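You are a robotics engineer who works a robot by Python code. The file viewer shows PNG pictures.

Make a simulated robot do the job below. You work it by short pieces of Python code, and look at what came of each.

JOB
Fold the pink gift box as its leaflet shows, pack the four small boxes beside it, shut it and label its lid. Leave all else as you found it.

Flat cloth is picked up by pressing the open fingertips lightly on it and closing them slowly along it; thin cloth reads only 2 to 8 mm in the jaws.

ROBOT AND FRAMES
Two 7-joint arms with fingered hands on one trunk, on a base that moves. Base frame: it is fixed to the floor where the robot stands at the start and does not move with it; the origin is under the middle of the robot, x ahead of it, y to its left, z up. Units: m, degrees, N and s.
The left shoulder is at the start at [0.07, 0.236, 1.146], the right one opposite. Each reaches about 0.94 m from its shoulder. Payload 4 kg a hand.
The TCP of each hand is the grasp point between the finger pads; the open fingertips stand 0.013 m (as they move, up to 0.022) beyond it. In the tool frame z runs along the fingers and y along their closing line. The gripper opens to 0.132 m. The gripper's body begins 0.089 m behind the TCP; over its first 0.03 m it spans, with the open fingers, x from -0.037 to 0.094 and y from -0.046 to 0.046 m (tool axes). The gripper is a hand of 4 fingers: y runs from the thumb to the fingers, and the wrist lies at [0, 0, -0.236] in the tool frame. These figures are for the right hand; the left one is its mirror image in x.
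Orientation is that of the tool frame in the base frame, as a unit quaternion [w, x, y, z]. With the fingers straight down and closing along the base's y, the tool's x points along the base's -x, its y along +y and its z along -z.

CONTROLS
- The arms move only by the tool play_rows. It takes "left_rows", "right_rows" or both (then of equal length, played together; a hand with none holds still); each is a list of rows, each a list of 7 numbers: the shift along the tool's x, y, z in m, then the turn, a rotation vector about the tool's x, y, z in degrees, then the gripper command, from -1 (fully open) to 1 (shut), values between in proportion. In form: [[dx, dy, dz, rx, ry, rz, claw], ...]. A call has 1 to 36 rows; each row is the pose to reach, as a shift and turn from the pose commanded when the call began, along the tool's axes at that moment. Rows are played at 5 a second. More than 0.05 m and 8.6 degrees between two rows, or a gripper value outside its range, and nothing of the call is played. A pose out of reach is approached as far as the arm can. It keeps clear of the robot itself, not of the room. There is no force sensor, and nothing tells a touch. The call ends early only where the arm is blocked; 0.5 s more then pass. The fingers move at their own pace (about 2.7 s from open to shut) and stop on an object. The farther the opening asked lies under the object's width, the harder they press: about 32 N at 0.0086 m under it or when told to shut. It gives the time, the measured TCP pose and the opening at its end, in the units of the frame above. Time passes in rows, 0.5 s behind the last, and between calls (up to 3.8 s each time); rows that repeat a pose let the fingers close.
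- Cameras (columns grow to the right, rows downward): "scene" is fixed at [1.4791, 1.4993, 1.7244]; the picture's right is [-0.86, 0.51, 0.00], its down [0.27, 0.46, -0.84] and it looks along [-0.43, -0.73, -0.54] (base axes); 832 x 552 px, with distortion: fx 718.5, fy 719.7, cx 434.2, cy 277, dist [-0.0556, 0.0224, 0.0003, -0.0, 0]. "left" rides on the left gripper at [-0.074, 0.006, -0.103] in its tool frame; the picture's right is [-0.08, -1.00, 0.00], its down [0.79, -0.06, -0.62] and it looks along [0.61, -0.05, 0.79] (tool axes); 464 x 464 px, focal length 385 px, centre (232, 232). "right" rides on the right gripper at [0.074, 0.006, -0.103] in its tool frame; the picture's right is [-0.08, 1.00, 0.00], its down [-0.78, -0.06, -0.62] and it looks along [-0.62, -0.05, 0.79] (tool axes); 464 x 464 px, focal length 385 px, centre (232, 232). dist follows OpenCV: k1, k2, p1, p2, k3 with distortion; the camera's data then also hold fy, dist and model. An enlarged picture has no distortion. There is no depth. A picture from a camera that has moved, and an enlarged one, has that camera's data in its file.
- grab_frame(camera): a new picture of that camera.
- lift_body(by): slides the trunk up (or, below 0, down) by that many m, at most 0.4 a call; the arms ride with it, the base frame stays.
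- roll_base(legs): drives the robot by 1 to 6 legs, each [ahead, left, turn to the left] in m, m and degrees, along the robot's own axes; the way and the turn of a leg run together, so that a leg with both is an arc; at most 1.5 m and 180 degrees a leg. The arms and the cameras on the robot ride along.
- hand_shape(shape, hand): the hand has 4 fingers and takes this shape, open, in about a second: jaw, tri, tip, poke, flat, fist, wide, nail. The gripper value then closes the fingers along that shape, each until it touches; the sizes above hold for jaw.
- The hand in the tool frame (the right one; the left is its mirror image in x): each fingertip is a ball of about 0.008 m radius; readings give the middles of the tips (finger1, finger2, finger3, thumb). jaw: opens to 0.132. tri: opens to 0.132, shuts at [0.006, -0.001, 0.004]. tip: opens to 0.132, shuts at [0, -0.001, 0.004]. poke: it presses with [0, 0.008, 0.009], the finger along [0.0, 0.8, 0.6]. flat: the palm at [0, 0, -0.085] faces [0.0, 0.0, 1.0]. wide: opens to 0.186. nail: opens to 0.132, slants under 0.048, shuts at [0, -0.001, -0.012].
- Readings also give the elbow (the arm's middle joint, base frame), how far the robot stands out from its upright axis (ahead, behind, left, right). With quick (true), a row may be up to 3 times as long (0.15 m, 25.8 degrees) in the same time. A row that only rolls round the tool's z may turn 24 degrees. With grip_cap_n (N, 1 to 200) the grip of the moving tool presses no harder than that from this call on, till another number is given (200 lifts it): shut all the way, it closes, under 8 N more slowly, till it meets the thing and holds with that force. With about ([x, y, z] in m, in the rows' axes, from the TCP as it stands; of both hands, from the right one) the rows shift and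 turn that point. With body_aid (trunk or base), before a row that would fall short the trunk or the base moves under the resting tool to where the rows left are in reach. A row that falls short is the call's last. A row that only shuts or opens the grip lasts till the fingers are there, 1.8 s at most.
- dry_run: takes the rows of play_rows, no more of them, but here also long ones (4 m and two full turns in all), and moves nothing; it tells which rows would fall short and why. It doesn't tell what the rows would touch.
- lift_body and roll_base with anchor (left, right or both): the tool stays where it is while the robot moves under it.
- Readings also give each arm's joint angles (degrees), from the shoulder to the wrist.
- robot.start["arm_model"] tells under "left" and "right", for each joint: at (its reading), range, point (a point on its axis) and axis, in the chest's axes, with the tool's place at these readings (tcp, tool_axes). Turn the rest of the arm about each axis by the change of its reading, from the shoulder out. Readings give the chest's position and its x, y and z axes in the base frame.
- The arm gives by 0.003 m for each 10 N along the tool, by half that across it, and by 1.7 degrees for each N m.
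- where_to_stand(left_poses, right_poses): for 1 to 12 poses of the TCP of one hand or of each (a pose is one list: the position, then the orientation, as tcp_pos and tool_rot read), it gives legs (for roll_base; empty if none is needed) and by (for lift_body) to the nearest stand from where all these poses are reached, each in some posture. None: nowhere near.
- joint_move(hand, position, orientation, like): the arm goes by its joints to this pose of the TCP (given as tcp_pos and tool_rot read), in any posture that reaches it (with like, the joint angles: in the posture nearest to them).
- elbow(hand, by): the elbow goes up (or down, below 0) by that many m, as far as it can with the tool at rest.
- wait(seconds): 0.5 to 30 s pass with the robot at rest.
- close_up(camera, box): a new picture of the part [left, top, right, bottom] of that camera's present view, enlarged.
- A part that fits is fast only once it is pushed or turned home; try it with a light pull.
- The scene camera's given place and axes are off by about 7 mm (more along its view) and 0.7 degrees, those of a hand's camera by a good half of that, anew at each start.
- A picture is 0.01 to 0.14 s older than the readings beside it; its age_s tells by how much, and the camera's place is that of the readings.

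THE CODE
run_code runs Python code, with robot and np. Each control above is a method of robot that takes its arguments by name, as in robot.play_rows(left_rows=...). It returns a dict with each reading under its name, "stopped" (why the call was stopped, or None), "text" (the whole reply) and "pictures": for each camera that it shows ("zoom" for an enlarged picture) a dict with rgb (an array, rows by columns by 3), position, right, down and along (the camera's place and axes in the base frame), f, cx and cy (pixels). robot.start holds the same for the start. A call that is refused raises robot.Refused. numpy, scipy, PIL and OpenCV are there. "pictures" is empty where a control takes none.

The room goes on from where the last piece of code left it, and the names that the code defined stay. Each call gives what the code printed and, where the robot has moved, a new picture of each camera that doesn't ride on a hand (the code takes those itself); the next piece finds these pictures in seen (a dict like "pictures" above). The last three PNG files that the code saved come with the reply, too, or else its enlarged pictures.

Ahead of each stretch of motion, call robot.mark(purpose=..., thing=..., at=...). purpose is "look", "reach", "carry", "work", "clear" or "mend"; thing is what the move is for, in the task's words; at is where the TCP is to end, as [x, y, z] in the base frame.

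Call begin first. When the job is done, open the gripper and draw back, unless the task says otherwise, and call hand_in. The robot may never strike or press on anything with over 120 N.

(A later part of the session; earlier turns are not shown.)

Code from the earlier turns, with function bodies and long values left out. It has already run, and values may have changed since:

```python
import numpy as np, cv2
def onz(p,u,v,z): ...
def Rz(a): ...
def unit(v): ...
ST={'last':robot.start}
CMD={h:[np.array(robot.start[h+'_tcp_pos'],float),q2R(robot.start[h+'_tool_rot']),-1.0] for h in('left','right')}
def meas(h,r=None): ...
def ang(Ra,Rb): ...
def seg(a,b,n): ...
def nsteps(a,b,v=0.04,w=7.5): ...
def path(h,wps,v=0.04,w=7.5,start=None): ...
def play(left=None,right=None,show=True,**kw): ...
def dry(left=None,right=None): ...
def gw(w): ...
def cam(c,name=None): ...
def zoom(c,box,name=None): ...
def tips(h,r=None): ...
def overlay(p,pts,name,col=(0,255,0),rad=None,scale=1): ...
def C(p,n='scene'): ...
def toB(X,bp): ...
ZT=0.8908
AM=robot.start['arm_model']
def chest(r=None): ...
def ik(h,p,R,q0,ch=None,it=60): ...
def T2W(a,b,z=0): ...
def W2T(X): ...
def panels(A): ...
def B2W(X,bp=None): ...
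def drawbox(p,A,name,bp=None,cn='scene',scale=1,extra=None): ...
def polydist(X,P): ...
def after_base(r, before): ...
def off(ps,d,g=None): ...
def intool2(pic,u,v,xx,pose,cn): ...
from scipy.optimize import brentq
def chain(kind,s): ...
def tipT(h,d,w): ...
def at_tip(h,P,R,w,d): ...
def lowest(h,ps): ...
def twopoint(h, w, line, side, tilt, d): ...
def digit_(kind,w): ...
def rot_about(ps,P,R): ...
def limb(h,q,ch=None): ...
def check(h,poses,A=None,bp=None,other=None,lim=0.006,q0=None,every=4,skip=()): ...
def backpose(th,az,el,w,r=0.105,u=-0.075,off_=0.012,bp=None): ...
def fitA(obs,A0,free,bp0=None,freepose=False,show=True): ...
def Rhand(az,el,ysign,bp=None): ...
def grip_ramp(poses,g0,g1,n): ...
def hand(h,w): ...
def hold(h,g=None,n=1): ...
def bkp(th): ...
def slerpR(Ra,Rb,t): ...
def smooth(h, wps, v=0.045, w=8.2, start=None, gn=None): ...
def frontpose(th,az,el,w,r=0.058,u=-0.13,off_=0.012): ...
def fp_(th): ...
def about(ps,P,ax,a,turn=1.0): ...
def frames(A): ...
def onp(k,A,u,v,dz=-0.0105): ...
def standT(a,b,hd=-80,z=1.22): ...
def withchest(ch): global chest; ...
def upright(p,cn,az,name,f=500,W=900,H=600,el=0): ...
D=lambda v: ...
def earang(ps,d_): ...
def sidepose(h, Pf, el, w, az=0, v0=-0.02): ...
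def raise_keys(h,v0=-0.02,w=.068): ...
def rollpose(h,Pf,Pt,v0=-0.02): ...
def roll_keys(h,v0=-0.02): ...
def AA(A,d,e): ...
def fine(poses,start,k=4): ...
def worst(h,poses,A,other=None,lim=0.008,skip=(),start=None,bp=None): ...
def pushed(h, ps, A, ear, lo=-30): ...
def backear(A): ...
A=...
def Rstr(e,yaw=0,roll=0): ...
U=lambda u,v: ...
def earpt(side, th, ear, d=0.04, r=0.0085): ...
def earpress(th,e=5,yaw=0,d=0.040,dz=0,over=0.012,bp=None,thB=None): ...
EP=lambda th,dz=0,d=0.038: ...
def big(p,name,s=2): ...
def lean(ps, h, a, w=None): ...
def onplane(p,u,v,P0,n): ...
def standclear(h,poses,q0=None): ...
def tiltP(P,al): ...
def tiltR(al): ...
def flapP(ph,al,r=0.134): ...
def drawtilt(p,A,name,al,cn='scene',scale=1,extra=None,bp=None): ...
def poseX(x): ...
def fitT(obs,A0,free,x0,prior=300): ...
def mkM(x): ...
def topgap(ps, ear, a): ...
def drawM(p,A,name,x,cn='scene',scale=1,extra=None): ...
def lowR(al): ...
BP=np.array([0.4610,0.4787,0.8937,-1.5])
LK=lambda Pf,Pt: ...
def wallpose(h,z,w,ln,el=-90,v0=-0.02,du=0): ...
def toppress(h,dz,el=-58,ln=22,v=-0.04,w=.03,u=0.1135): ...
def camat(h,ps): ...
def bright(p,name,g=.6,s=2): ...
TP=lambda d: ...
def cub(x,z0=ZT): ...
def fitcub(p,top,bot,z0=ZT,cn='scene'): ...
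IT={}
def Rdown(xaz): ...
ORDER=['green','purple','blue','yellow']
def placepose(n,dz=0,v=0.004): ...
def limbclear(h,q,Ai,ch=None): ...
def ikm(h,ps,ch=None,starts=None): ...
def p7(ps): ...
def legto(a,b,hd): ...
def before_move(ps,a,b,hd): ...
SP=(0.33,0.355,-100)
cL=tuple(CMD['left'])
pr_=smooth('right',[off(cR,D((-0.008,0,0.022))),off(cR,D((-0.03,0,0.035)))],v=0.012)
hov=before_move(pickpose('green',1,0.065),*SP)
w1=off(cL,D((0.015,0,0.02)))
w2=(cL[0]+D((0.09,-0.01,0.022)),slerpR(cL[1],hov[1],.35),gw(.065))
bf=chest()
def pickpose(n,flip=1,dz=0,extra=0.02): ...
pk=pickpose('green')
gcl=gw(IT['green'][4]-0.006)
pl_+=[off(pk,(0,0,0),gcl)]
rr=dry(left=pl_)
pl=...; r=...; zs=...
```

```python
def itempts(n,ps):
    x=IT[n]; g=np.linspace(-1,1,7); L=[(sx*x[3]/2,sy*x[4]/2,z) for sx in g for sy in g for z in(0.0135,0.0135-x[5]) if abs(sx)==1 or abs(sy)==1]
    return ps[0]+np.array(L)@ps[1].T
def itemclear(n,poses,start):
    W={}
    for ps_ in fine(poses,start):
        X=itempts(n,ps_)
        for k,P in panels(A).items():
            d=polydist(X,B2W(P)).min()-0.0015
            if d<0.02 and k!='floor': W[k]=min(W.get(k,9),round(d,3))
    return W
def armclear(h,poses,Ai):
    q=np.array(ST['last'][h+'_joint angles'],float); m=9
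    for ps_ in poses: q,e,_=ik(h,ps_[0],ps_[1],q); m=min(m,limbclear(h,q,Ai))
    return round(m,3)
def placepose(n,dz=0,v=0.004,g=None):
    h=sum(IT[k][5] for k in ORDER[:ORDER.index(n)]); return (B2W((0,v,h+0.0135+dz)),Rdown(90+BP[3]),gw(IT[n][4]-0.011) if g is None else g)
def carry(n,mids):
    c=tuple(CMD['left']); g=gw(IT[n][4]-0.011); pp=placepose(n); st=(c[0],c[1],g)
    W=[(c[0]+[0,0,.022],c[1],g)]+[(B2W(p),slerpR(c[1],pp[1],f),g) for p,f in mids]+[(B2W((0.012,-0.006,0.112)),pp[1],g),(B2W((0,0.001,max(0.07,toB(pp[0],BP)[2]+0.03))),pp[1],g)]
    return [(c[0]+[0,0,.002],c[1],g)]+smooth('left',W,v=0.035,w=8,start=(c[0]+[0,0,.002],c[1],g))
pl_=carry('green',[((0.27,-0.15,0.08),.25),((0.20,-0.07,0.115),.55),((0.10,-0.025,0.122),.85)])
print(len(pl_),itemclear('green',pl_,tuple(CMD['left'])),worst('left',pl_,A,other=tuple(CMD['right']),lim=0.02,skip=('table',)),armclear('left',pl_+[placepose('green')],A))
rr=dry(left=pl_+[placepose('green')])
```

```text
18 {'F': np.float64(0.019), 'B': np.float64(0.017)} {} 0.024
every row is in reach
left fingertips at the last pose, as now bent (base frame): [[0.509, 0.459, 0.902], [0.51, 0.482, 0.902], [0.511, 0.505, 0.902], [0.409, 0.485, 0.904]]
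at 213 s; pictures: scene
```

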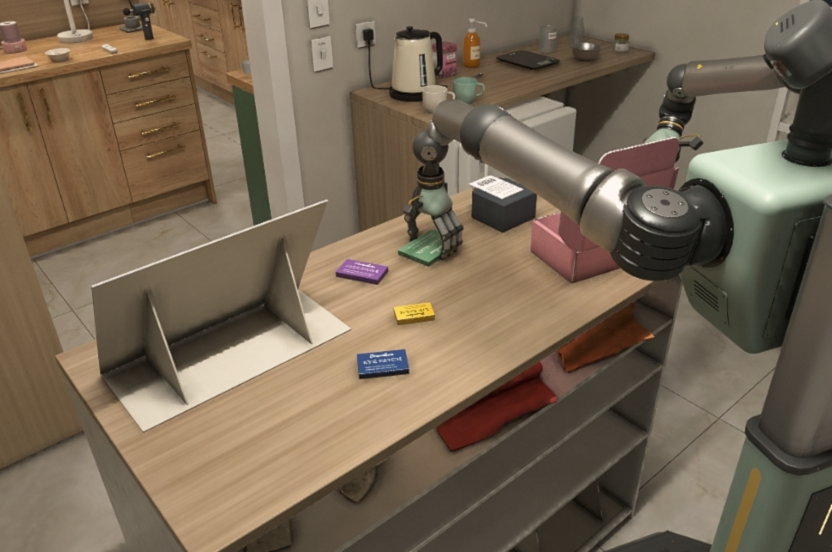

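```python
robot.mark(purpose='carry',thing='green small box',at=[float(x) for x in placepose('green')[0]])
r=play(left=pl_); q=np.array(r['left_joint angles']); print('limb',limbclear('left',q,A),[round(limbclear('left',ik('left',*placepose('green')[:2],q)[0],A),3)])
pl=cam('left'); drawbox(pl,A,'l.png',cn='left',scale=2,extra=list(tips('left'))); pr=cam('right'); drawbox(pr,A,'r.png',cn='right',scale=2,extra=list(itempts('green',meas('left'))[::6]))
```

```text
t=217.5 stopped=None
 left p=[0.459  0.4809 0.9618] err=[-2.   1.2 -1.9] 0.3deg w=0.0813 j=[119.1, 7.1, -121.7, 94.1, -60.1, 26.5, -85.5] el=[0.7181, 0.5883, 1.3809]
 right p=[0.2897 0.4636 1.0019] err=[-0.1  0.9 -0.4] 0.0deg w=0.0284 j=[110.2, 20.2, -138.2, 60.3, -55.1, 82.3, 30.6] el=[0.1333, 0.6799, 1.3192]
limb 0.047144470271287 [np.float64(0.024)]
at 218 s; pictures: scene, l.png, r.png
```

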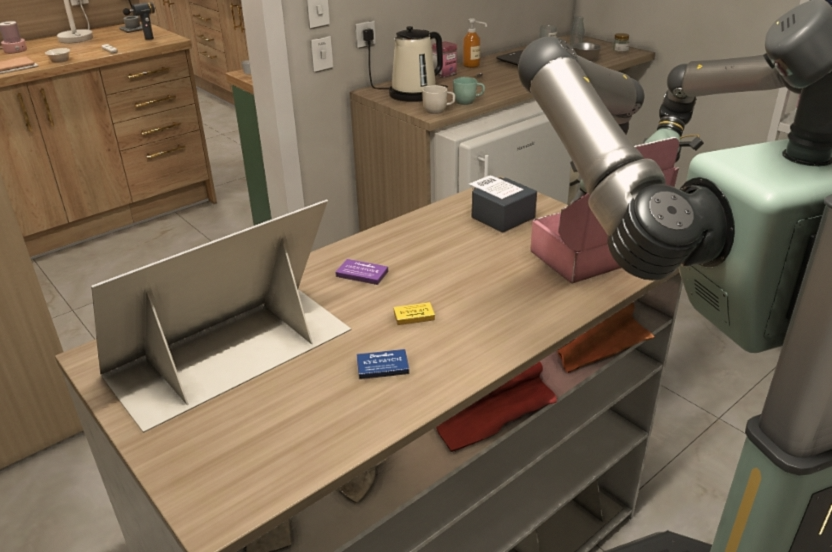

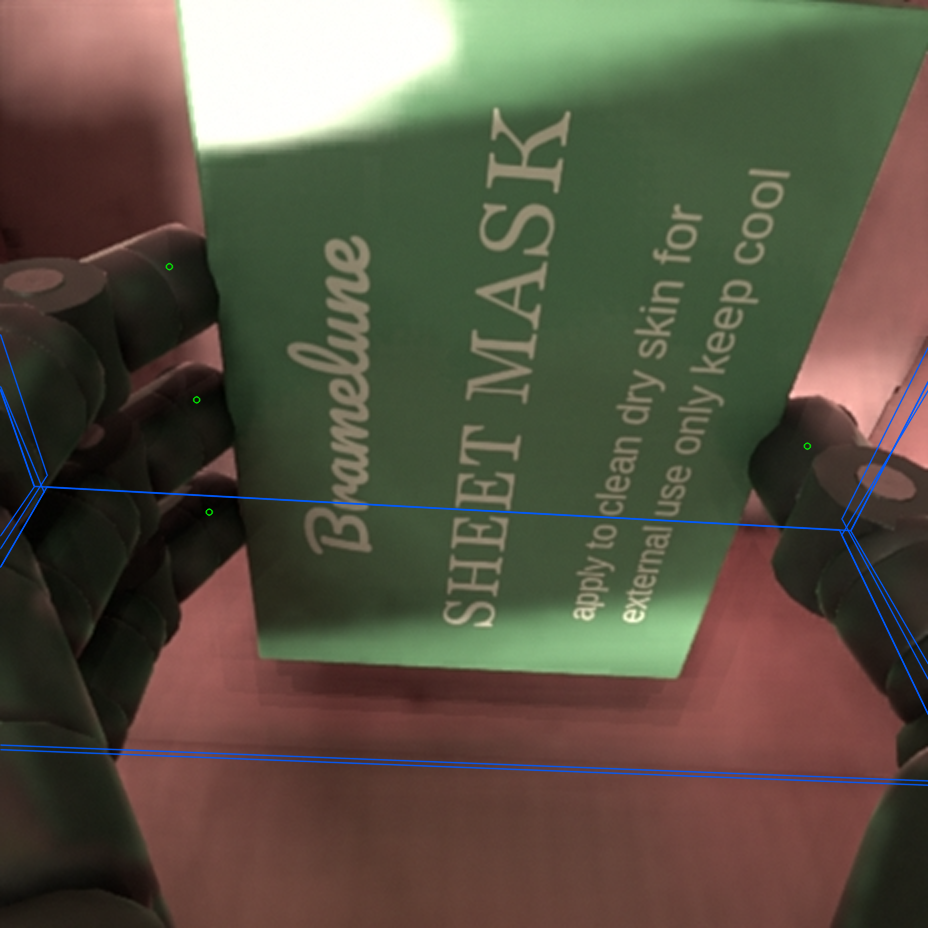

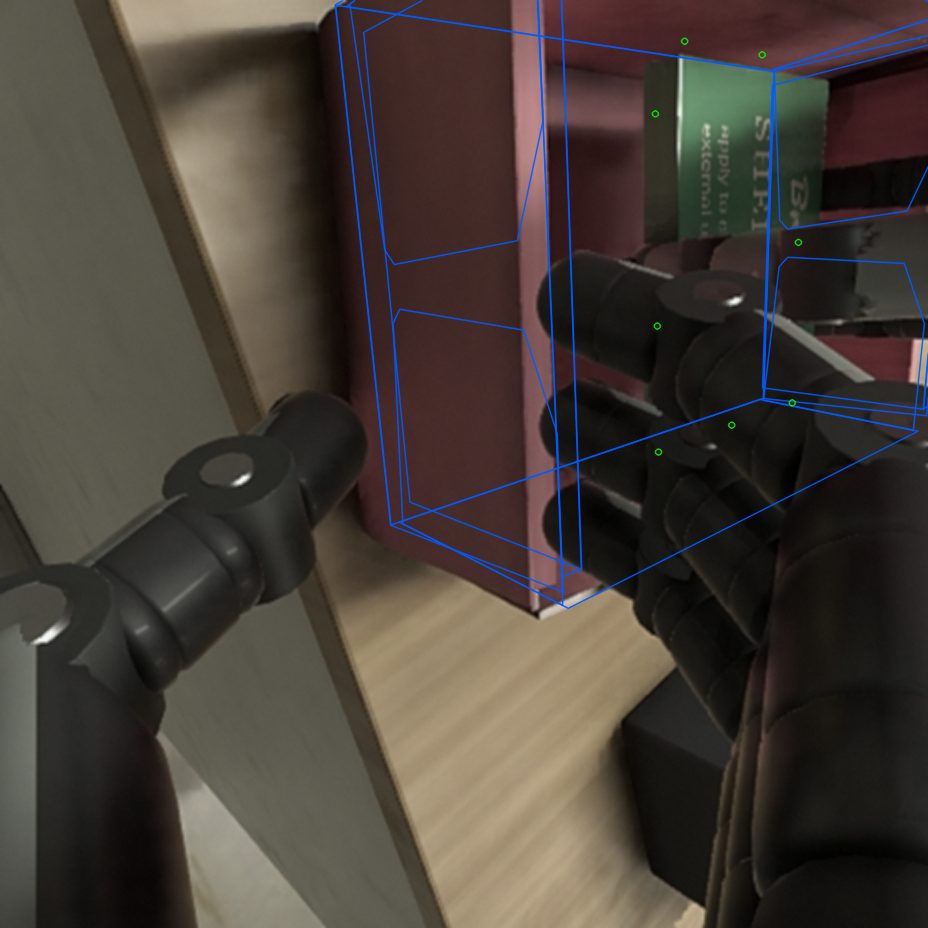

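```python
def setdown(n):
    pp=placepose(n); go=gw(IT[n][4]+0.012)
    return path('left',[off(pp,(0,0,.010))],v=0.025)+[off(pp,(0,0,.003)),off(pp,(0,0,0.0)),off(pp,(0,0,0),go)]
def outto(n2,mids,start,dz=0.05):
    pk=pickpose(n2,1,dz); go=start[2]
    W=[(B2W((0,0.0,max(0.075,toB(start[0],BP)[2]+0.03))),start[1],go),(B2W((0.025,-0.012,0.108)),start[1],go)]+[(B2W(p),slerpR(start[1],pk[1],f),go+(pk[2]-go)*f) for p,f in mids]+[pk]
    return smooth('left',W,v=0.04,w=8,start=start)
a_=setdown('green'); print(np.round(toB(pickpose('purple')[0],BP),3))
b_=outto('purple',[((0.12,-0.035,0.118),.15),((0.27,-0.09,0.10),.55)],a_[-1])
print(len(a_),len(b_),worst('left',b_,A,other=tuple(CMD['right']),lim=0.02,skip=('table','floor'),start=a_[-1]),armclear('left',a_+b_,A),standclear('left',a_+b_+[pickpose('purple')]))
rr=dry(left=a_+b_+[pickpose('purple')])
if 'every row' in rr['text']:
    robot.mark(purpose='carry',thing='green small box',at=[float(x) for x in a_[-1][0]])
    r=play(left=a_)
    pl=cam('left'); big(pl,'l0.png',1)
    robot.mark(purpose='reach',thing='purple small box',at=[float(x) for x in pickpose('purple')[0]])
    r=play(left=b_)
    pl=cam('left'); overlay(C(pl,'left'),cub(IT['purple'])+list(tips('left')),'l.png',scale=2); pr=cam('right'); big(pr,'r.png')
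```

```text
[ 0.485 -0.187  0.011]
5 16 {} 0.024 (np.float64(0.066), np.float64(0.0))
every row is in reach
left fingertips at the last pose, as now bent (base frame): [[0.992, 0.291, 0.899], [0.978, 0.31, 0.899], [0.963, 0.328, 0.899], [0.899, 0.245, 0.9]]
t=219.8 stopped=None
 left p=[0.4617 0.483  0.9074] err=[0.6 0.3 0.2] 0.3deg w=0.0993 j=[113.4, 6.2, -124.0, 93.5, -57.4, 21.1, -85.1] el=[0.7112, 0.5759, 1.3484]
 right p=[0.2897 0.4638 1.002 ] err=[-0.1  1.1 -0.3] 0.2deg w=0.0284 j=[110.2, 20.3, -138.2, 60.3, -55.1, 82.3, 30.6] el=[0.1333, 0.6799, 1.3192]
t=224.2 stopped=None
 left p=[0.9398 0.2777 0.9564] err=[-1.  -1.4  2.1] 0.4deg w=0.0784 j=[107.0, 32.3, -145.8, 36.7, -71.5, 45.6, -125.8] el=[0.8682, 0.5762, 1.2894]
 right p=[0.2901 0.4643 1.0031] err=[0.3 1.6 0.8] 0.2deg w=0.0284 j=[110.3, 20.3, -138.1, 60.4, -55.1, 82.2, 30.6] el=[0.1333, 0.6799, 1.3192]
at 224 s; pictures: scene, l0.png, l.png, r.png
```

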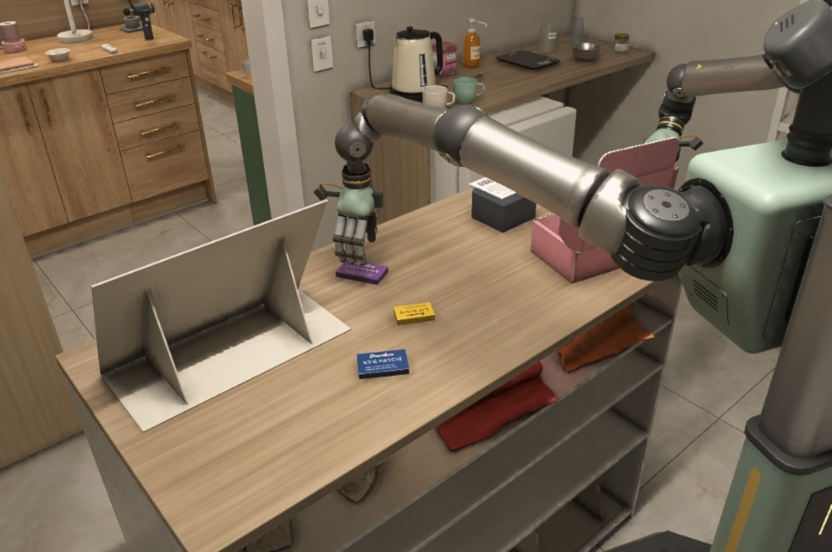

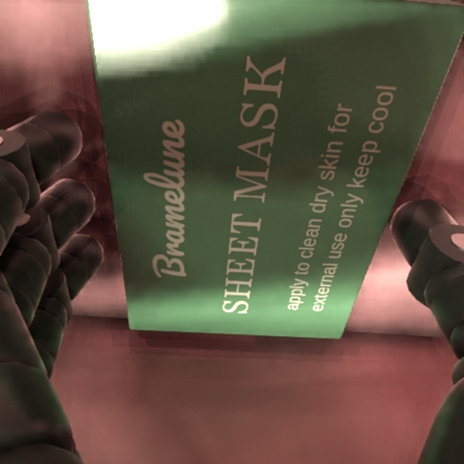

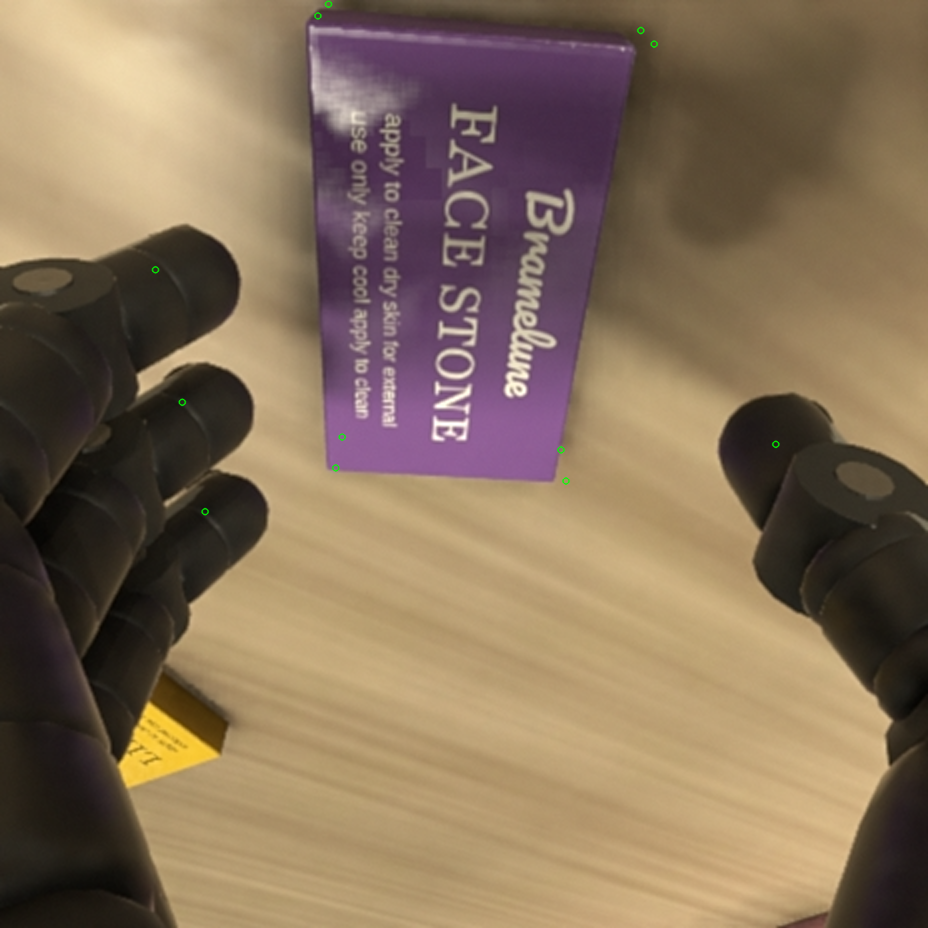

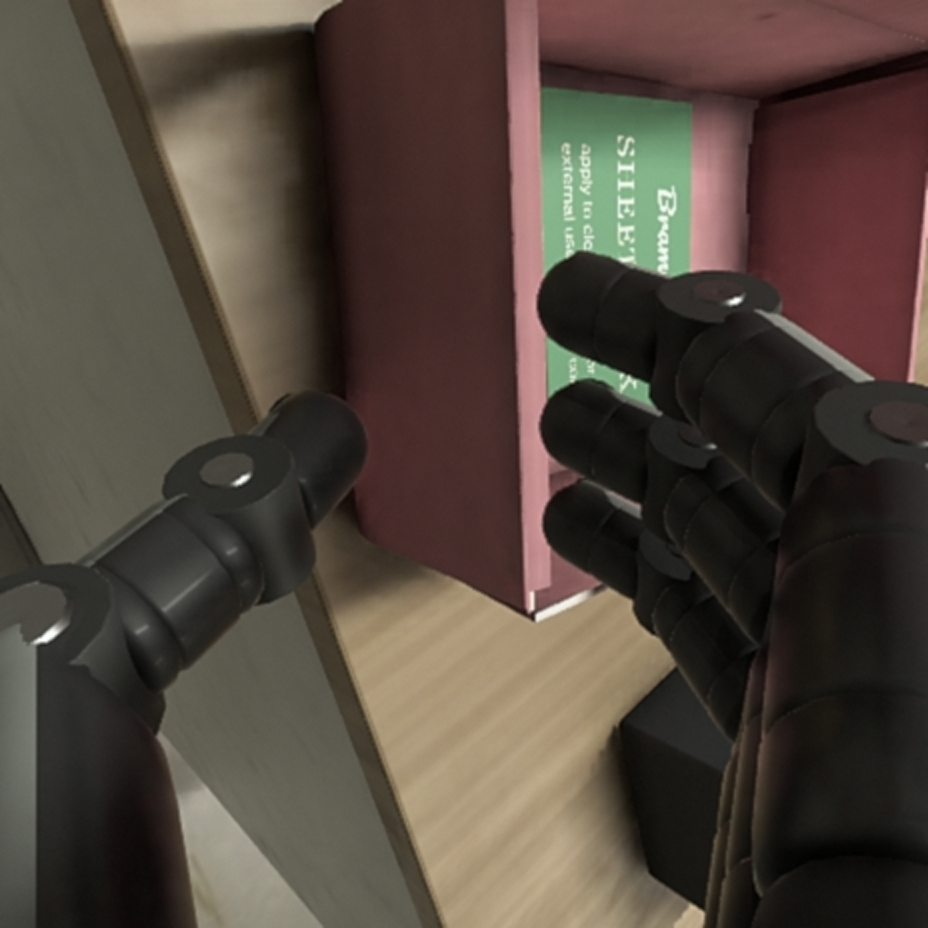

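```python
def grab(n,dy=0,dx=0):
    pk=pickpose(n); pk=off(pk,pk[1]@[dx,dy,0]); IT[n][:2]=pk[0][:2]
    P=path('left',[off(pk,(0,0,.012))],v=0.03)+[off(pk,(0,0,.003)),pk,off(pk,(0,0,0),gw(IT[n][4]-0.011))]
    robot.mark(purpose='reach',thing=n+' small box',at=[float(x) for x in pk[0]])
    r=play(left=P); print(np.round(tips('left')-[0,0,ZT],4)); return r
r=grab('purple',0.003)
pl=cam('left'); big(pl,'l.png',1)
pl_=carry('purple',[((0.40,-0.14,0.065),.2),((0.25,-0.07,0.112),.6),((0.11,-0.025,0.122),.9)])
print(len(pl_),itemclear('purple',pl_,tuple(CMD['left'])),worst('left',pl_,A,other=tuple(CMD['right']),lim=0.02,skip=('table',)),armclear('left',pl_+[placepose('purple')],A),standclear('left',pl_))
rr=dry(left=pl_+[placepose('purple')])
```

```text
t=226.9 stopped=None
 left p=[0.9401 0.2814 0.9042] err=[-3.   0.4 -0.1] 0.3deg w=0.0525 j=[101.7, 34.5, -139.2, 37.1, -69.7, 39.3, -125.1] el=[0.8807, 0.5724, 1.2592]
 right p=[0.2901 0.4643 1.003 ] err=[0.3 1.6 0.7] 0.2deg w=0.0284 j=[110.5, 20.2, -138.3, 60.4, -55.2, 82.5, 30.6] el=[0.1361, 0.6805, 1.3147]
[[0.9815 0.2861 0.0087]
 [0.9666 0.3027 0.0086]
 [0.9515 0.3205 0.0079]
 [0.9132 0.2591 0.0095]]
18 {} {} 0.036 (np.float64(0.069), np.float64(0.002))
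every row is in reach
left fingertips at the last pose, as now bent (base frame): [[0.495, 0.459, 0.915], [0.495, 0.482, 0.914], [0.496, 0.505, 0.914], [0.426, 0.484, 0.917]]
at 227 s; pictures: scene, l.png
```

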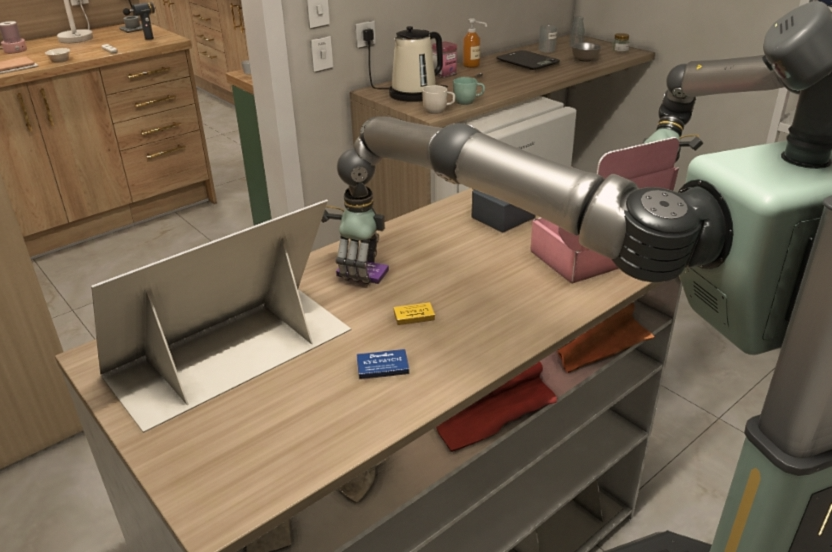

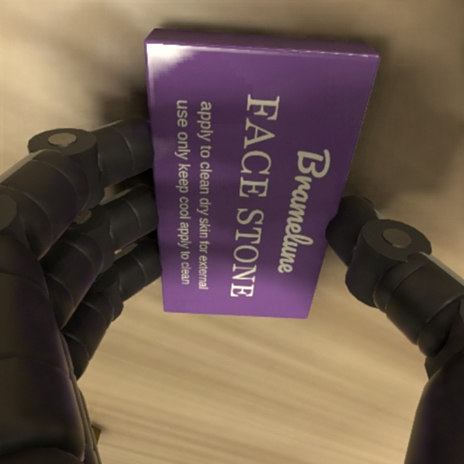

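```python
robot.mark(purpose='carry',thing='purple small box',at=[float(x) for x in placepose('purple')[0]])
r=play(left=pl_); pl=cam('left'); big(pl,'l0.png',1)
if abs(r['left_grip_width']-0.0525)<0.003:
    a_=setdown('purple'); print(np.round(toB(pickpose('blue')[0],BP),3))
    b_=outto('blue',[((0.13,-0.035,0.118),.12),((0.30,-0.02,0.105),.45),((0.48,0.08,0.08),.85)],a_[-1])
    print(len(a_),len(b_),worst('left',b_,A,other=tuple(CMD['right']),lim=0.02,skip=('table','floor'),start=a_[-1]),armclear('left',a_+b_,A),standclear('left',a_+b_+[pickpose('blue')]))
    rr=dry(left=a_+b_+[pickpose('blue')])
```

```text
t=231.1 stopped=None
 left p=[0.4588 0.4786 0.9618] err=[-2.2 -1.1 -1.9] 0.2deg w=0.0519 j=[114.6, 8.8, -115.4, 92.1, -67.6, 23.0, -89.1] el=[0.7242, 0.5745, 1.3602]
 right p=[0.2897 0.4643 1.001 ] err=[-0.1  1.6 -1.3] 0.2deg w=0.0284 j=[110.2, 20.3, -138.1, 60.3, -55.1, 82.2, 30.6] el=[0.1376, 0.6822, 1.3194]
[0.583 0.119 0.011]
5 18 {} 0.033 (np.float64(0.06), np.float64(0.0))
left hand would fall short: row 19, 20, 21, 22, 23, 24 (row 19: joint 3, 5 at its end (1 is at the shoulder); short by 0.01 m and 1.0 degrees; another posture of the arm reaches the last pose; with body_aid the robot looks for a place from which the rows are in reach)
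left fingertips at the last pose, as now bent (base frame): [[1.081, 0.605, 0.899], [1.059, 0.614, 0.899], [1.038, 0.622, 0.899], [1.034, 0.549, 0.901]]
at 231 s; pictures: scene, l0.png
```

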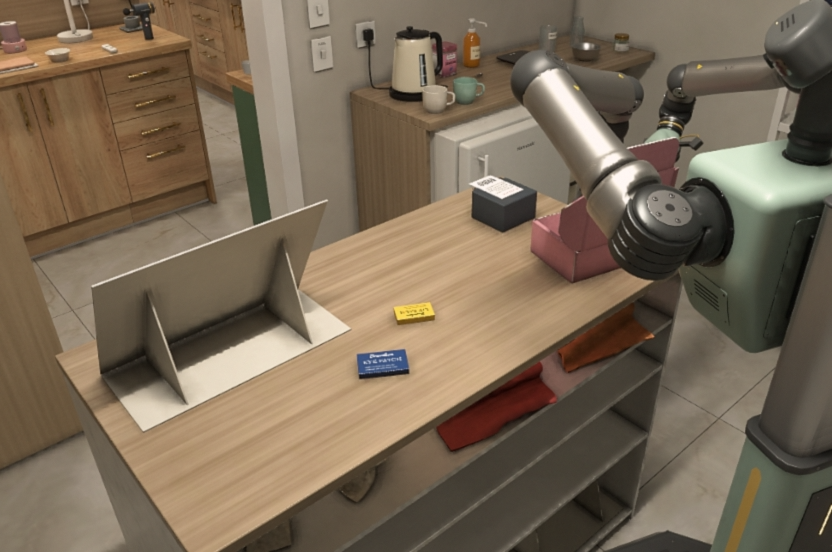

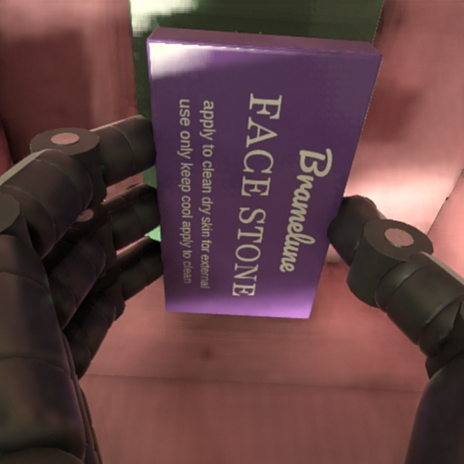

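```python
rng=np.random.default_rng(0)
def postures(h,ps,ch=None,n=40):
    rg=np.array(AM[h]['range']); out=[]
    for i in range(n):
        q,e,pts=ik(h,ps[0],ps[1],rng.uniform(rg[:,0],rg[:,1]),ch,it=150)
        if e<1e-3 and not any(abs(q-o[0]).max()<12 for o in out): out.append((q,pts[3]))
    return sorted(out,key=lambda o:o[0][2])
for n in ('blue','yellow'):
    print(n)
    for q,el in postures('left',pickpose(n)): print('  ',np.round(q).astype(int),np.round(el,3))
check('left',a_+b_+[pickpose('blue')],A,lim=-1,every=2)
```

```text
blue
   [ 59 101 -66 108 -82   3 -93] [1.098 0.858 1.257]
   [ 43 102 -54 108 -77   6 -92] [1.096 0.855 1.277]
   [-25 143 -42 114  -7  23 -68] [0.95  0.722 1.457]
   [ 12 112 -37 111 -60  13 -87] [1.076 0.837 1.345]
   [ -2 122 -35 112 -44  18 -82] [1.045 0.809 1.397]
   [ 99   8  99 108  78   5 -38] [0.772 0.549 1.273]
   [129  18 121 113  37  19 -51] [0.836 0.613 1.415]
   [144  28 132 114  12  22 -60] [0.899 0.674 1.454]
   [153  35 137 114  -4  23 -67] [0.943 0.716 1.458]
   [161  43 141 114 -18  22 -72] [0.981 0.752 1.448]
yellow
   [ 125   71 -136  103  -75    8  -70] [1.049 0.719 1.285]
   [ 114   74 -122  102  -80    5  -72] [1.053 0.721 1.263]
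   [-35 143 -11 109 -24  24 -50] [0.929 0.676 1.433]
   [-39 119  16 105 -59  15 -65] [1.023 0.71  1.348]
   [-48 111  34 104 -71  10 -69] [1.043 0.717 1.303]
   [-64 107  56 102 -80   5 -71] [1.053 0.721 1.266]
   [100 -11 104 103  76   7 -10] [0.659 0.563 1.28 ]
   [114  -6 120 105  58  16 -16] [0.688 0.576 1.352]
l 0 [ 113    9 -116   92  -67   22  -89]  []
l 2 [ 110    9 -117   92  -65   19  -89]  []
l 4 [ 110    9 -118   92  -65   19  -89]  []
l 6 [ 117   11 -115   92  -69   26  -92]  []
l 8 [ 120   20 -118   95  -71   27  -94]  []
l 10 [ 122   30 -120  100  -73   25  -93]  []
l 12 [ 125   41 -123  105  -75   22  -90]  []
l 14 [ 127   52 -127  107  -78   19  -88]  []
l 16 [ 135   63 -134  112  -80   16  -85]  []
l 18 [ 141   72 -142  114  -81   12  -81] IKERR 0.030 []
l 19 [ 139   75 -142  111  -81   10  -81] IKERR 0.056 []
l 20 [ 136   79 -142  106  -81    8  -85] IKERR 0.076 []
l 21 [ 135   82 -142  100  -81    6  -90] IKERR 0.091 []
l 22 [ 133   84 -142   92  -81    6  -95] IKERR 0.101 []
l 23 [ 58 101 -65 108 -82   3 -93]  []
at 231 s; pictures: none, as the robot has not moved
```

```python
def twoball(h,Pt,Pf,d,zdir):
    # thumb tip at Pt, finger d's tip at Pf (box frame), the hand pointing as near to zdir as that allows
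    Pt,Pf=B2W(Pt),B2W(Pf); L=np.linalg.norm(Pf-Pt); w=brentq(lambda w:np.linalg.norm(tipT(h,d,w)-tipT(h,'t',w))-L,0.0,0.132,xtol=2e-4)
    e=unit(tipT(h,d,w)-tipT(h,'t',w)); z=np.array([0,0,1.]); z=unit(z-e*(z@e)); e2=unit(Pf-Pt); z2=D(zdir); z2=unit(z2-e2*(z2@e2))
    R=np.column_stack([e2,z2,np.cross(e2,z2)])@np.column_stack([e,z,np.cross(e,z)]).T
    return (Pt-R@tipT(h,'t',w),R,gw(w))
def wingpt(side,be,L,d,s=0.095,B=None,dz=-0.0105):
    t=1 if side=='p' else -1; Ai=dict(A,L=L,**{'W'+side:be}); 
    if B is not None: Ai['B']=B
    return onp('W'+side,Ai,t*(0.1075+d),0.155+s,dz)
def lidpt(u,s,L,dz=-0.0105,B=None): return onp('L',dict(A,L=L,B=A['B'] if B is None else B),u,0.155+s,dz)
def flappt(u,d,L,T,dz=-0.0105,B=None): return onp('T',dict(A,L=L,T=T,B=A['B'] if B is None else B),u,0.304+d,dz)
TEST={'left':[twoball('left',lidpt(0.065,0.085,0),wingpt('p',93,0,0.05),'f1',(-.55,-.55,-.55)),twoball('left',lidpt(0.065,0.095,48),wingpt('p',93,48,0.05,.11),'f1',(-.7,-.2,-.6)),
 (B2W((0.07,-0.02,0.21)),Rstr(22,0,-35),gw(.07)),twoball('left',lidpt(0.065,0.10,70,B=88),flappt(0.065,0.04,70,108,B=88),'f3',(-.93,0,-.36))],
 'right':[twoball('right',wingpt('m',93,0,0.05),lidpt(-0.065,0.095,0),'f3',(.55,-.55,-.55)),twoball('right',wingpt('m',93,48,0.05,.11),lidpt(-0.065,0.105,48),'f3',(.7,-.2,-.6)),(B2W((0.05,0.10,0.045)),Rhand(-80,-45,1),gw(.01))]}
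def follow(h,poses,q,ch):
    m=0;cur=poses[0]
    for ps_ in poses[1:]:
        for p in seg(cur,ps_,max(2,nsteps(cur,ps_,0.04,8))): q,e,_=ik(h,p[0],p[1],q,ch); m=max(m,e)
        cur=ps_
    return m,q
for st in ((0.215,0.415,-87.3),(0.30,0.42,-85),(0.36,0.43,-80),(0.36,0.45,-90),(0.30,0.45,-75),(0.36,0.48,-80),(0.42,0.46,-85)):
    ch=standT(*st,1.226); q0,e0,_=ik('left',*placepose('blue')[:2],[110,9,-118,92,-65,19,-89],ch); s='%s place %.3f j2 %d limb %.3f'%(st,e0,q0[1],limbclear('left',q0,A,ch))
    for n in ('blue','yellow'):
        pk=pickpose(n); m,q=follow('left',[placepose('blue'),placepose('blue',0.07),(B2W((0.2,-0.03,0.115)),slerpR(placepose('blue')[1],pk[1],.3),0),pickpose(n,1,.05),pk],q0,ch); s+=' | %s %.3f %s'%(n[0],m,np.round(q[[0,2,4]]).astype(int))
    for h in TEST: s+=' | '+h[0]+' '+str([round(float(ikm(h,p,ch,[[70,50,-80,90,-50,40,90],[100,30,-115,80,-55,50,45],[40,50,-50,110,-40,20,100],[60,60,-80,120,-20,-30,60]])[1]),3) for p in TEST[h]])
    print(s)
```

```text
(0.215, 0.415, -87.3) place 0.000 j2 5 limb 0.033 | b 0.000 [ 121 -144  -70] | y 0.000 [ 110 -135  -68] | l [0.05, 0.099, 0.0, 0.0] | r [0.0, 0.0, 0.0]
(0.3, 0.42, -85) place 0.000 j2 -13 limb 0.023 | b 0.000 [ 117 -136  -70] | y 0.000 [ 107 -128  -69] | l [0.051, 0.104, 0.0, 0.0] | r [0.0, 0.0, 0.0]
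(0.36, 0.43, -80) place 0.044 j2 -17 limb 0.008 | b 0.045 [ 104 -116  -77] | y 0.045 [  99 -114  -77] | l [0.038, 0.083, 0.0, 0.0] | r [0.0, 0.0, 0.043]
(0.36, 0.45, -90) place 0.007 j2 -18 limb 0.009 | b 0.008 [ 123 -145  -65] | y 0.008 [ 109 -134  -64] | l [0.044, 0.099, 0.0, 0.0] | r [0.0, 0.0, 0.027]
(0.3, 0.45, -75) place 0.043 j2 -16 limb 0.003 | b 0.044 [ 103 -124  -73] | y 0.044 [  96 -130  -75] | l [0.031, 0.052, 0.0, 0.0] | r [0.0, 0.0, 0.0]
(0.36, 0.48, -80) place 0.071 j2 -13 limb -0.024 | b 0.071 [ 102 -119  -75] | y 0.071 [  94 -137  -74] | l [0.022, 0.041, 0.0, 0.014] | r [0.0, 0.0, 0.03]
(0.42, 0.46, -85) place 0.074 j2 -13 limb -0.020 | b 0.075 [ 104 -116  -77] | y 0.075 [  99 -118  -75] | l [0.026, 0.063, 0.0, 0.0] | r [0.0, 0.0, 0.01]
at 231 s; pictures: none, as the robot has not moved
```

```python
ch=standT(0.26,0.42,-87,1.226)
ALT=[twoball('left',wingpt('p',93,0,0.05),lidpt(0.065,0.095,0),'f3',(-.55,-.55,-.55)),twoball('left',wingpt('p',93,48,0.05,.11),lidpt(0.065,0.105,48),'f3',(-.7,-.2,-.6))]
for h,L_ in (('left',TEST['left']+ALT),('right',TEST['right'])):
    for i,p in enumerate(L_):
        P=postures(h,p,ch,25); print(h,i,'w %.3f'%((1-p[2])*.066),'z',np.round(Rz(-BP[3])@p[1][:,2],2),[np.round(q).astype(int).tolist() for q,_ in P[:4]])
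```

```text
left 0 w 0.059 z [-0.55 -0.62 -0.57] [[129, 56, -135, 138, -18, -20, -155], [47, 51, -33, 137, -69, -24, -163], [-34, 145, 17, 138, 9, -19, -150], [-64, 119, 62, 138, -27, -20, -156]]
left 1 w 0.060 z [-0.69 -0.27 -0.67] [[112, 50, -118, 108, -26, 19, -137], [80, 51, -74, 106, -54, 12, -148], [59, 41, -40, 102, -77, 1, -156], [-51, 142, 32, 109, -1, 21, -125]]
left 2 w 0.070 z [-0.93  0.   -0.37] [[115, 37, -140, 86, 25, 51, -136], [112, 40, -131, 86, 13, 52, -143], [102, 44, -111, 87, -12, 52, -158], [93, 45, -93, 85, -32, 50, -170]]
left 3 w 0.048 z [-0.94  0.13 -0.3 ] [[94, 27, -135, 60, 46, 64, -155], [88, 34, -109, 67, -11, 66, 163], [85, 33, -97, 64, -32, 65, 147], [79, 28, -80, 53, -65, 60, 122]]
left 4 w 0.058 z [-0.61 -0.54 -0.58] [[131, 57, -137, 134, -16, -8, -5], [108, 65, -108, 134, -31, -10, -8], [58, 59, -46, 133, -59, -13, -13], [-32, 144, 14, 134, 12, -8, 1]]
left 5 w 0.058 z [-0.73 -0.23 -0.65] [[123, 42, -139, 105, -7, 26, 23], [115, 48, -125, 105, -19, 25, 18], [89, 52, -87, 103, -46, 20, 6], [70, 47, -58, 100, -64, 13, -2]]
right 0 w 0.058 z [ 0.61 -0.54 -0.58] [[137, 65, -141, 141, -22, -16, -1], [97, 73, -93, 141, -40, -16, -3], [84, 73, -77, 141, -45, -17, -3], [59, 68, -49, 141, -55, -17, -4]]
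right 1 w 0.058 z [ 0.73 -0.23 -0.65] [[125, 55, -137, 113, -16, 19, 22], [63, 57, -52, 110, -63, 9, 5], [49, 45, -26, 107, -81, 0, -1], [-41, 145, 12, 113, 16, 19, 35]]
right 2 w 0.010 z [ 0.12 -0.7  -0.71] [[131, -20, -131, 125, -54, -27, -136], [109, -5, -116, 123, -82, -36, -144], [38, 18, -70, 127, 5, -104, 62], [30, 14, -59, 126, -16, -104, 71]]
at 231 s; pictures: none, as the robot has not moved
```

```python
S2=(0.25,0.43,-87); pk=pickpose('blue',1,0.05); go=a_[-1][2]
W=[(B2W((0,0.0,0.075)),a_[-1][1],go),(B2W((0.025,-0.012,0.108)),a_[-1][1],go),(B2W((0.13,-0.035,0.118)),slerpR(a_[-1][1],pk[1],.15),go),(B2W((0.29,-0.04,0.10)),slerpR(a_[-1][1],pk[1],.5),pk[2])]
b_=smooth('left',W,v=0.04,w=8,start=a_[-1])
x,y,h=ST['last']['robot x, y, heading']; p2=T2W(*S2[:2]); aft=p2*[1,1,0]+Rz(S2[2]-h)@(b_[-1][0]-[x,y,0]); print('hand after drive',np.round(toB(aft,BP),3),legto(*S2))
rr=dry(left=a_+b_)
if 'every row' in rr['text']:
    robot.mark(purpose='carry',thing='purple small box',at=[float(x) for x in a_[-1][0]])
    r=play(left=a_)
    robot.mark(purpose='reach',thing='blue small box',at=[float(x) for x in pickpose('blue')[0]])
    r=play(left=b_)
    bf=chest(); r=robot.roll_base(legs=[legto(*S2)],anchor='right'); after_base(r,bf); print(np.round(W2T(chest()[0]),3))
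    pr=cam('right'); big(pr,'r.png')
    b_=smooth('left',[pk],v=0.04,w=8); rr=dry(left=b_+[pickpose('blue')]); print(standclear('left',b_+[pickpose('blue')]))
```

```text
hand after drive [0.319 0.086 0.1  ] [-0.05756676066406315, -0.09389167659516381, 12.900000000000006]
every row is in reach
left fingertips at the last pose, as now bent (base frame): [[0.791, 0.431, 0.989], [0.778, 0.45, 0.989], [0.765, 0.469, 0.989], [0.72, 0.411, 0.991]]
t=233.6 stopped=None
 left p=[0.4586 0.4839 0.9172] err=[-2.5  1.2 -2.1] 0.2deg w=0.0697 j=[110.2, 8.3, -117.1, 92.2, -65.1, 18.8, -88.3] el=[0.7168, 0.5652, 1.3324]
 right p=[0.2897 0.4646 1.0013] err=[-0.1  1.9 -1. ] 0.2deg w=0.0284 j=[110.2, 20.2, -138.2, 60.3, -55.1, 82.3, 30.6] el=[0.1376, 0.6822, 1.3194]
t=236.8 stopped=None
 left p=[0.752  0.4335 0.9958] err=[2.1 2.4 2.1] 0.4deg w=0.0750 j=[124.9, 47.5, -125.2, 103.1, -76.4, 20.1, -85.6] el=[0.9537, 0.6423, 1.3562]
 right p=[0.2888 0.4645 1.0031] err=[-1.   1.8  0.8] 0.2deg w=0.0284 j=[110.1, 20.2, -138.2, 60.2, -55.0, 82.3, 30.6] el=[0.1376, 0.6822, 1.3194]
[0.4492, 1.0696, -87.5] None
t=239.8 stopped=None
 left p=[0.7825 0.5553 0.9941] err=[0. 0. 0.] 0.0deg w=0.0750 j=[124.9, 47.5, -125.2, 103.2, -76.5, 20.1, -85.6] el=[0.9344, 0.8047, 1.3587]
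 right p=[0.2883 0.4647 1.0036] err=[0. 0. 0.] 0.0deg w=0.0284 j=[108.1, 29.4, -130.1, 60.5, -59.4, 74.7, 35.6] el=[0.0787, 0.6774, 1.3048]
[0.252 0.429 0.335]
every row is in reach
left fingertips at the last pose, as now bent (base frame): [[1.086, 0.618, 0.9], [1.065, 0.627, 0.9], [1.043, 0.635, 0.9], [1.03, 0.54, 0.902]]
(np.float64(0.088), np.float64(0.0))
at 240 s; pictures: scene, r.png
```

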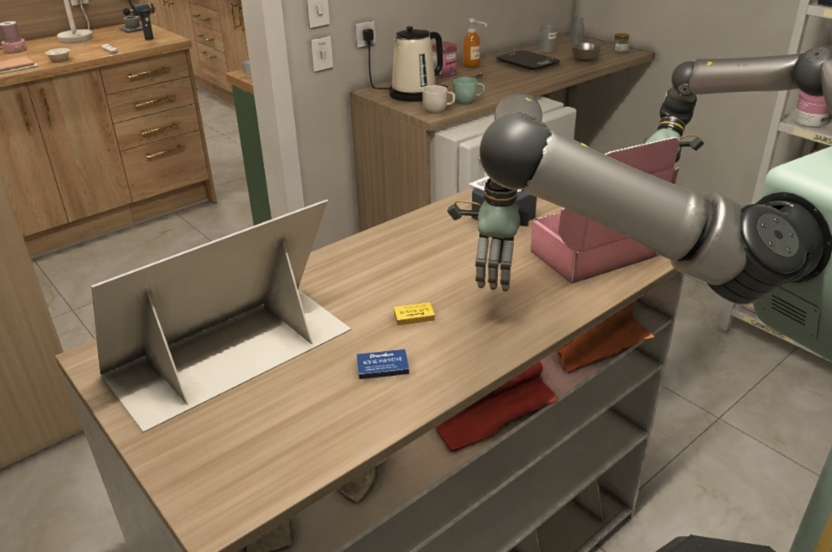

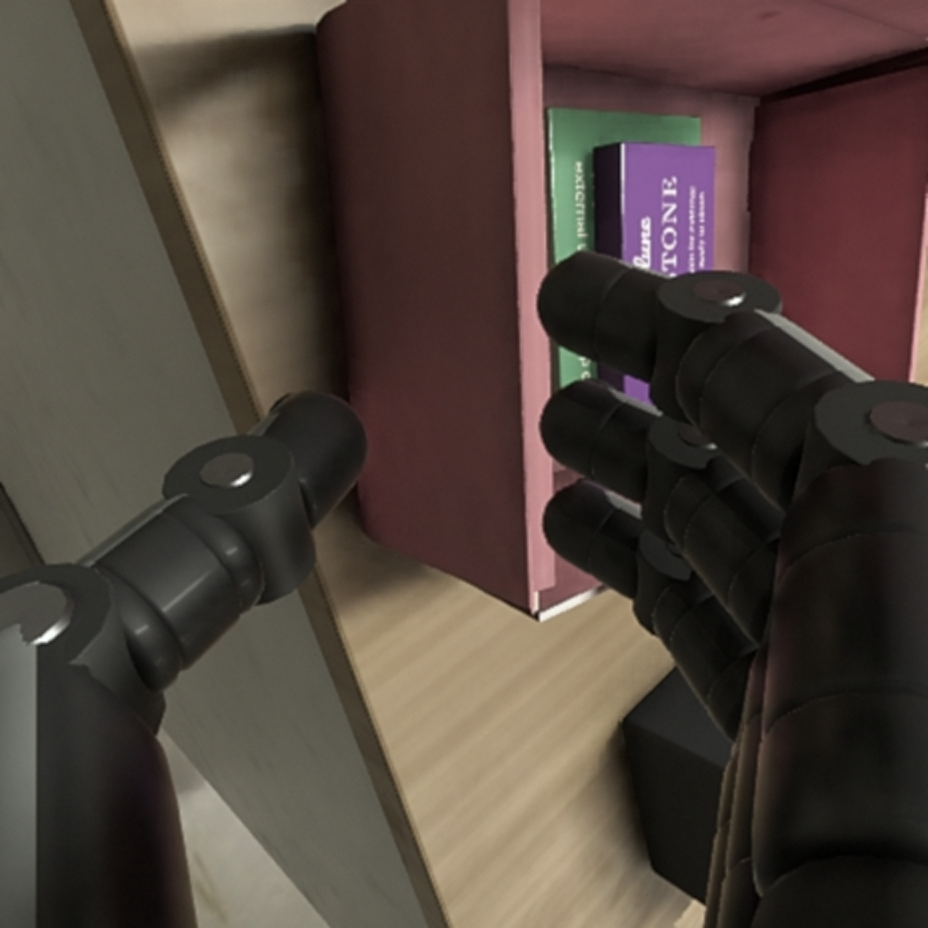

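```python
robot.mark(purpose='reach',thing='blue small box',at=[float(x) for x in pickpose('blue')[0]])
r=play(left=b_)
pl=cam('left'); overlay(C(pl,'left'),cub(IT['blue'])+list(tips('left')),'l.png',scale=2)
P_=C(pr,'right'); print('green back corners',[np.round(toB(onz(P_,*U(u,v),BP[2]+0.012),BP),3) for u,v in((548,108),(700,117))],'wall foot',np.round(toB(onz(P_,*U(757,98),BP[2]),BP),3),'purple',[np.round(toB(onz(P_,*U(u,v),BP[2]+0.025),BP),3) for u,v in((623,143),(715,147))])
```

```text
t=241.7 stopped=None
 left p=[1.0506 0.5841 0.9584] err=[3.6 1.4 4.1] 0.3deg w=0.0750 j=[126.5, 63.1, -139.1, 74.1, -79.0, 19.3, -108.3] el=[0.9938, 0.8704, 1.3137]
 right p=[0.2882 0.4646 1.0037] err=[-0.1 -0.1  0.1] 0.0deg w=0.0284 j=[108.2, 29.4, -130.2, 60.5, -59.5, 74.7, 35.5] el=[0.0787, 0.6774, 1.3048]
green back corners [array([-0.048,  0.053,  0.012]), array([0.04 , 0.053, 0.012])] wall foot [0.103 0.065 0.   ] purple [array([-0.025,  0.04 ,  0.025]), array([0.03 , 0.04 , 0.025])]
at 242 s; pictures: scene, l.png
```

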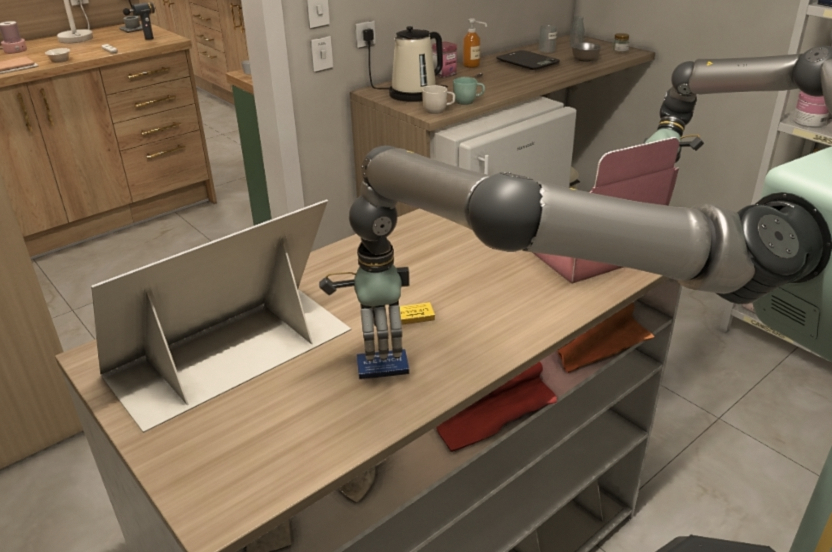

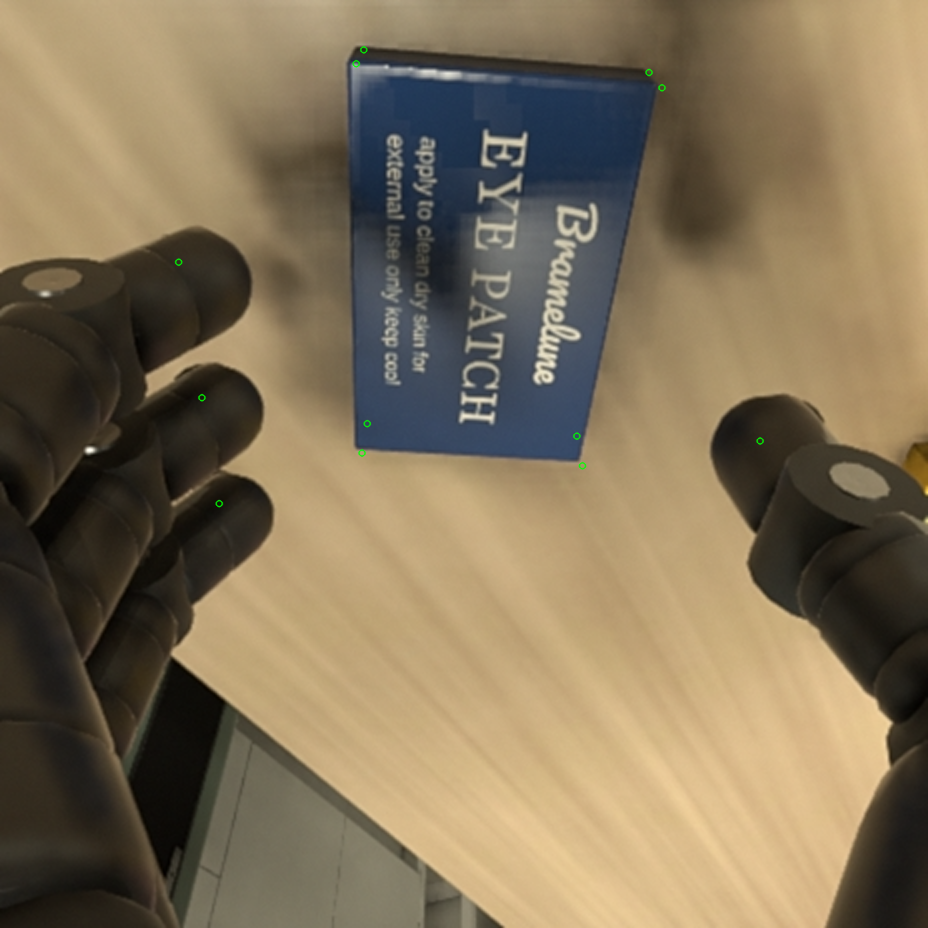

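```python
r=grab('blue',0.001)
pl=cam('left'); big(pl,'l.png',1)
def placepose(n,dz=0,v=0.004,g=None):
    h=sum(IT[k][5] for k in ORDER[:ORDER.index(n)]); return (B2W((0.002,v,h+0.015+dz)),Rdown(90+BP[3]),gw(IT[n][4]-0.011) if g is None else g)
pl_=carry('blue',[((0.48,0.075,0.07),.15),((0.29,-0.02,0.108),.55),((0.12,-0.03,0.122),.88)])
print(len(pl_),itemclear('blue',pl_,tuple(CMD['left'])),worst('left',pl_,A,other=tuple(CMD['right']),lim=0.02,skip=('table',)),armclear('left',pl_+[placepose('blue')],A),standclear('left',pl_))
rr=dry(left=pl_+[placepose('blue')])
```

```text
t=244.1 stopped=None
 left p=[1.0485 0.5866 0.9058] err=[1.2 3.  1.5] 0.3deg w=0.0515 j=[118.1, 64.8, -135.2, 74.8, -74.0, 16.1, -106.7] el=[0.9997, 0.8641, 1.2874]
 right p=[0.2888 0.4651 1.0041] err=[0.5 0.4 0.5] 0.0deg w=0.0284 j=[108.3, 29.4, -130.2, 60.5, -59.5, 74.8, 35.6] el=[0.0801, 0.6776, 1.3019]
[[1.0829 0.6097 0.0104]
 [1.0616 0.6179 0.0101]
 [1.0396 0.6268 0.01  ]
 [1.0357 0.5553 0.0119]]
21 {} {} 0.034 (np.float64(0.099), np.float64(0.002))
every row is in reach
left fingertips at the last pose, as now bent (base frame): [[0.497, 0.46, 0.93], [0.498, 0.483, 0.93], [0.498, 0.506, 0.93], [0.43, 0.485, 0.932]]
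at 244 s; pictures: scene, l.png
```

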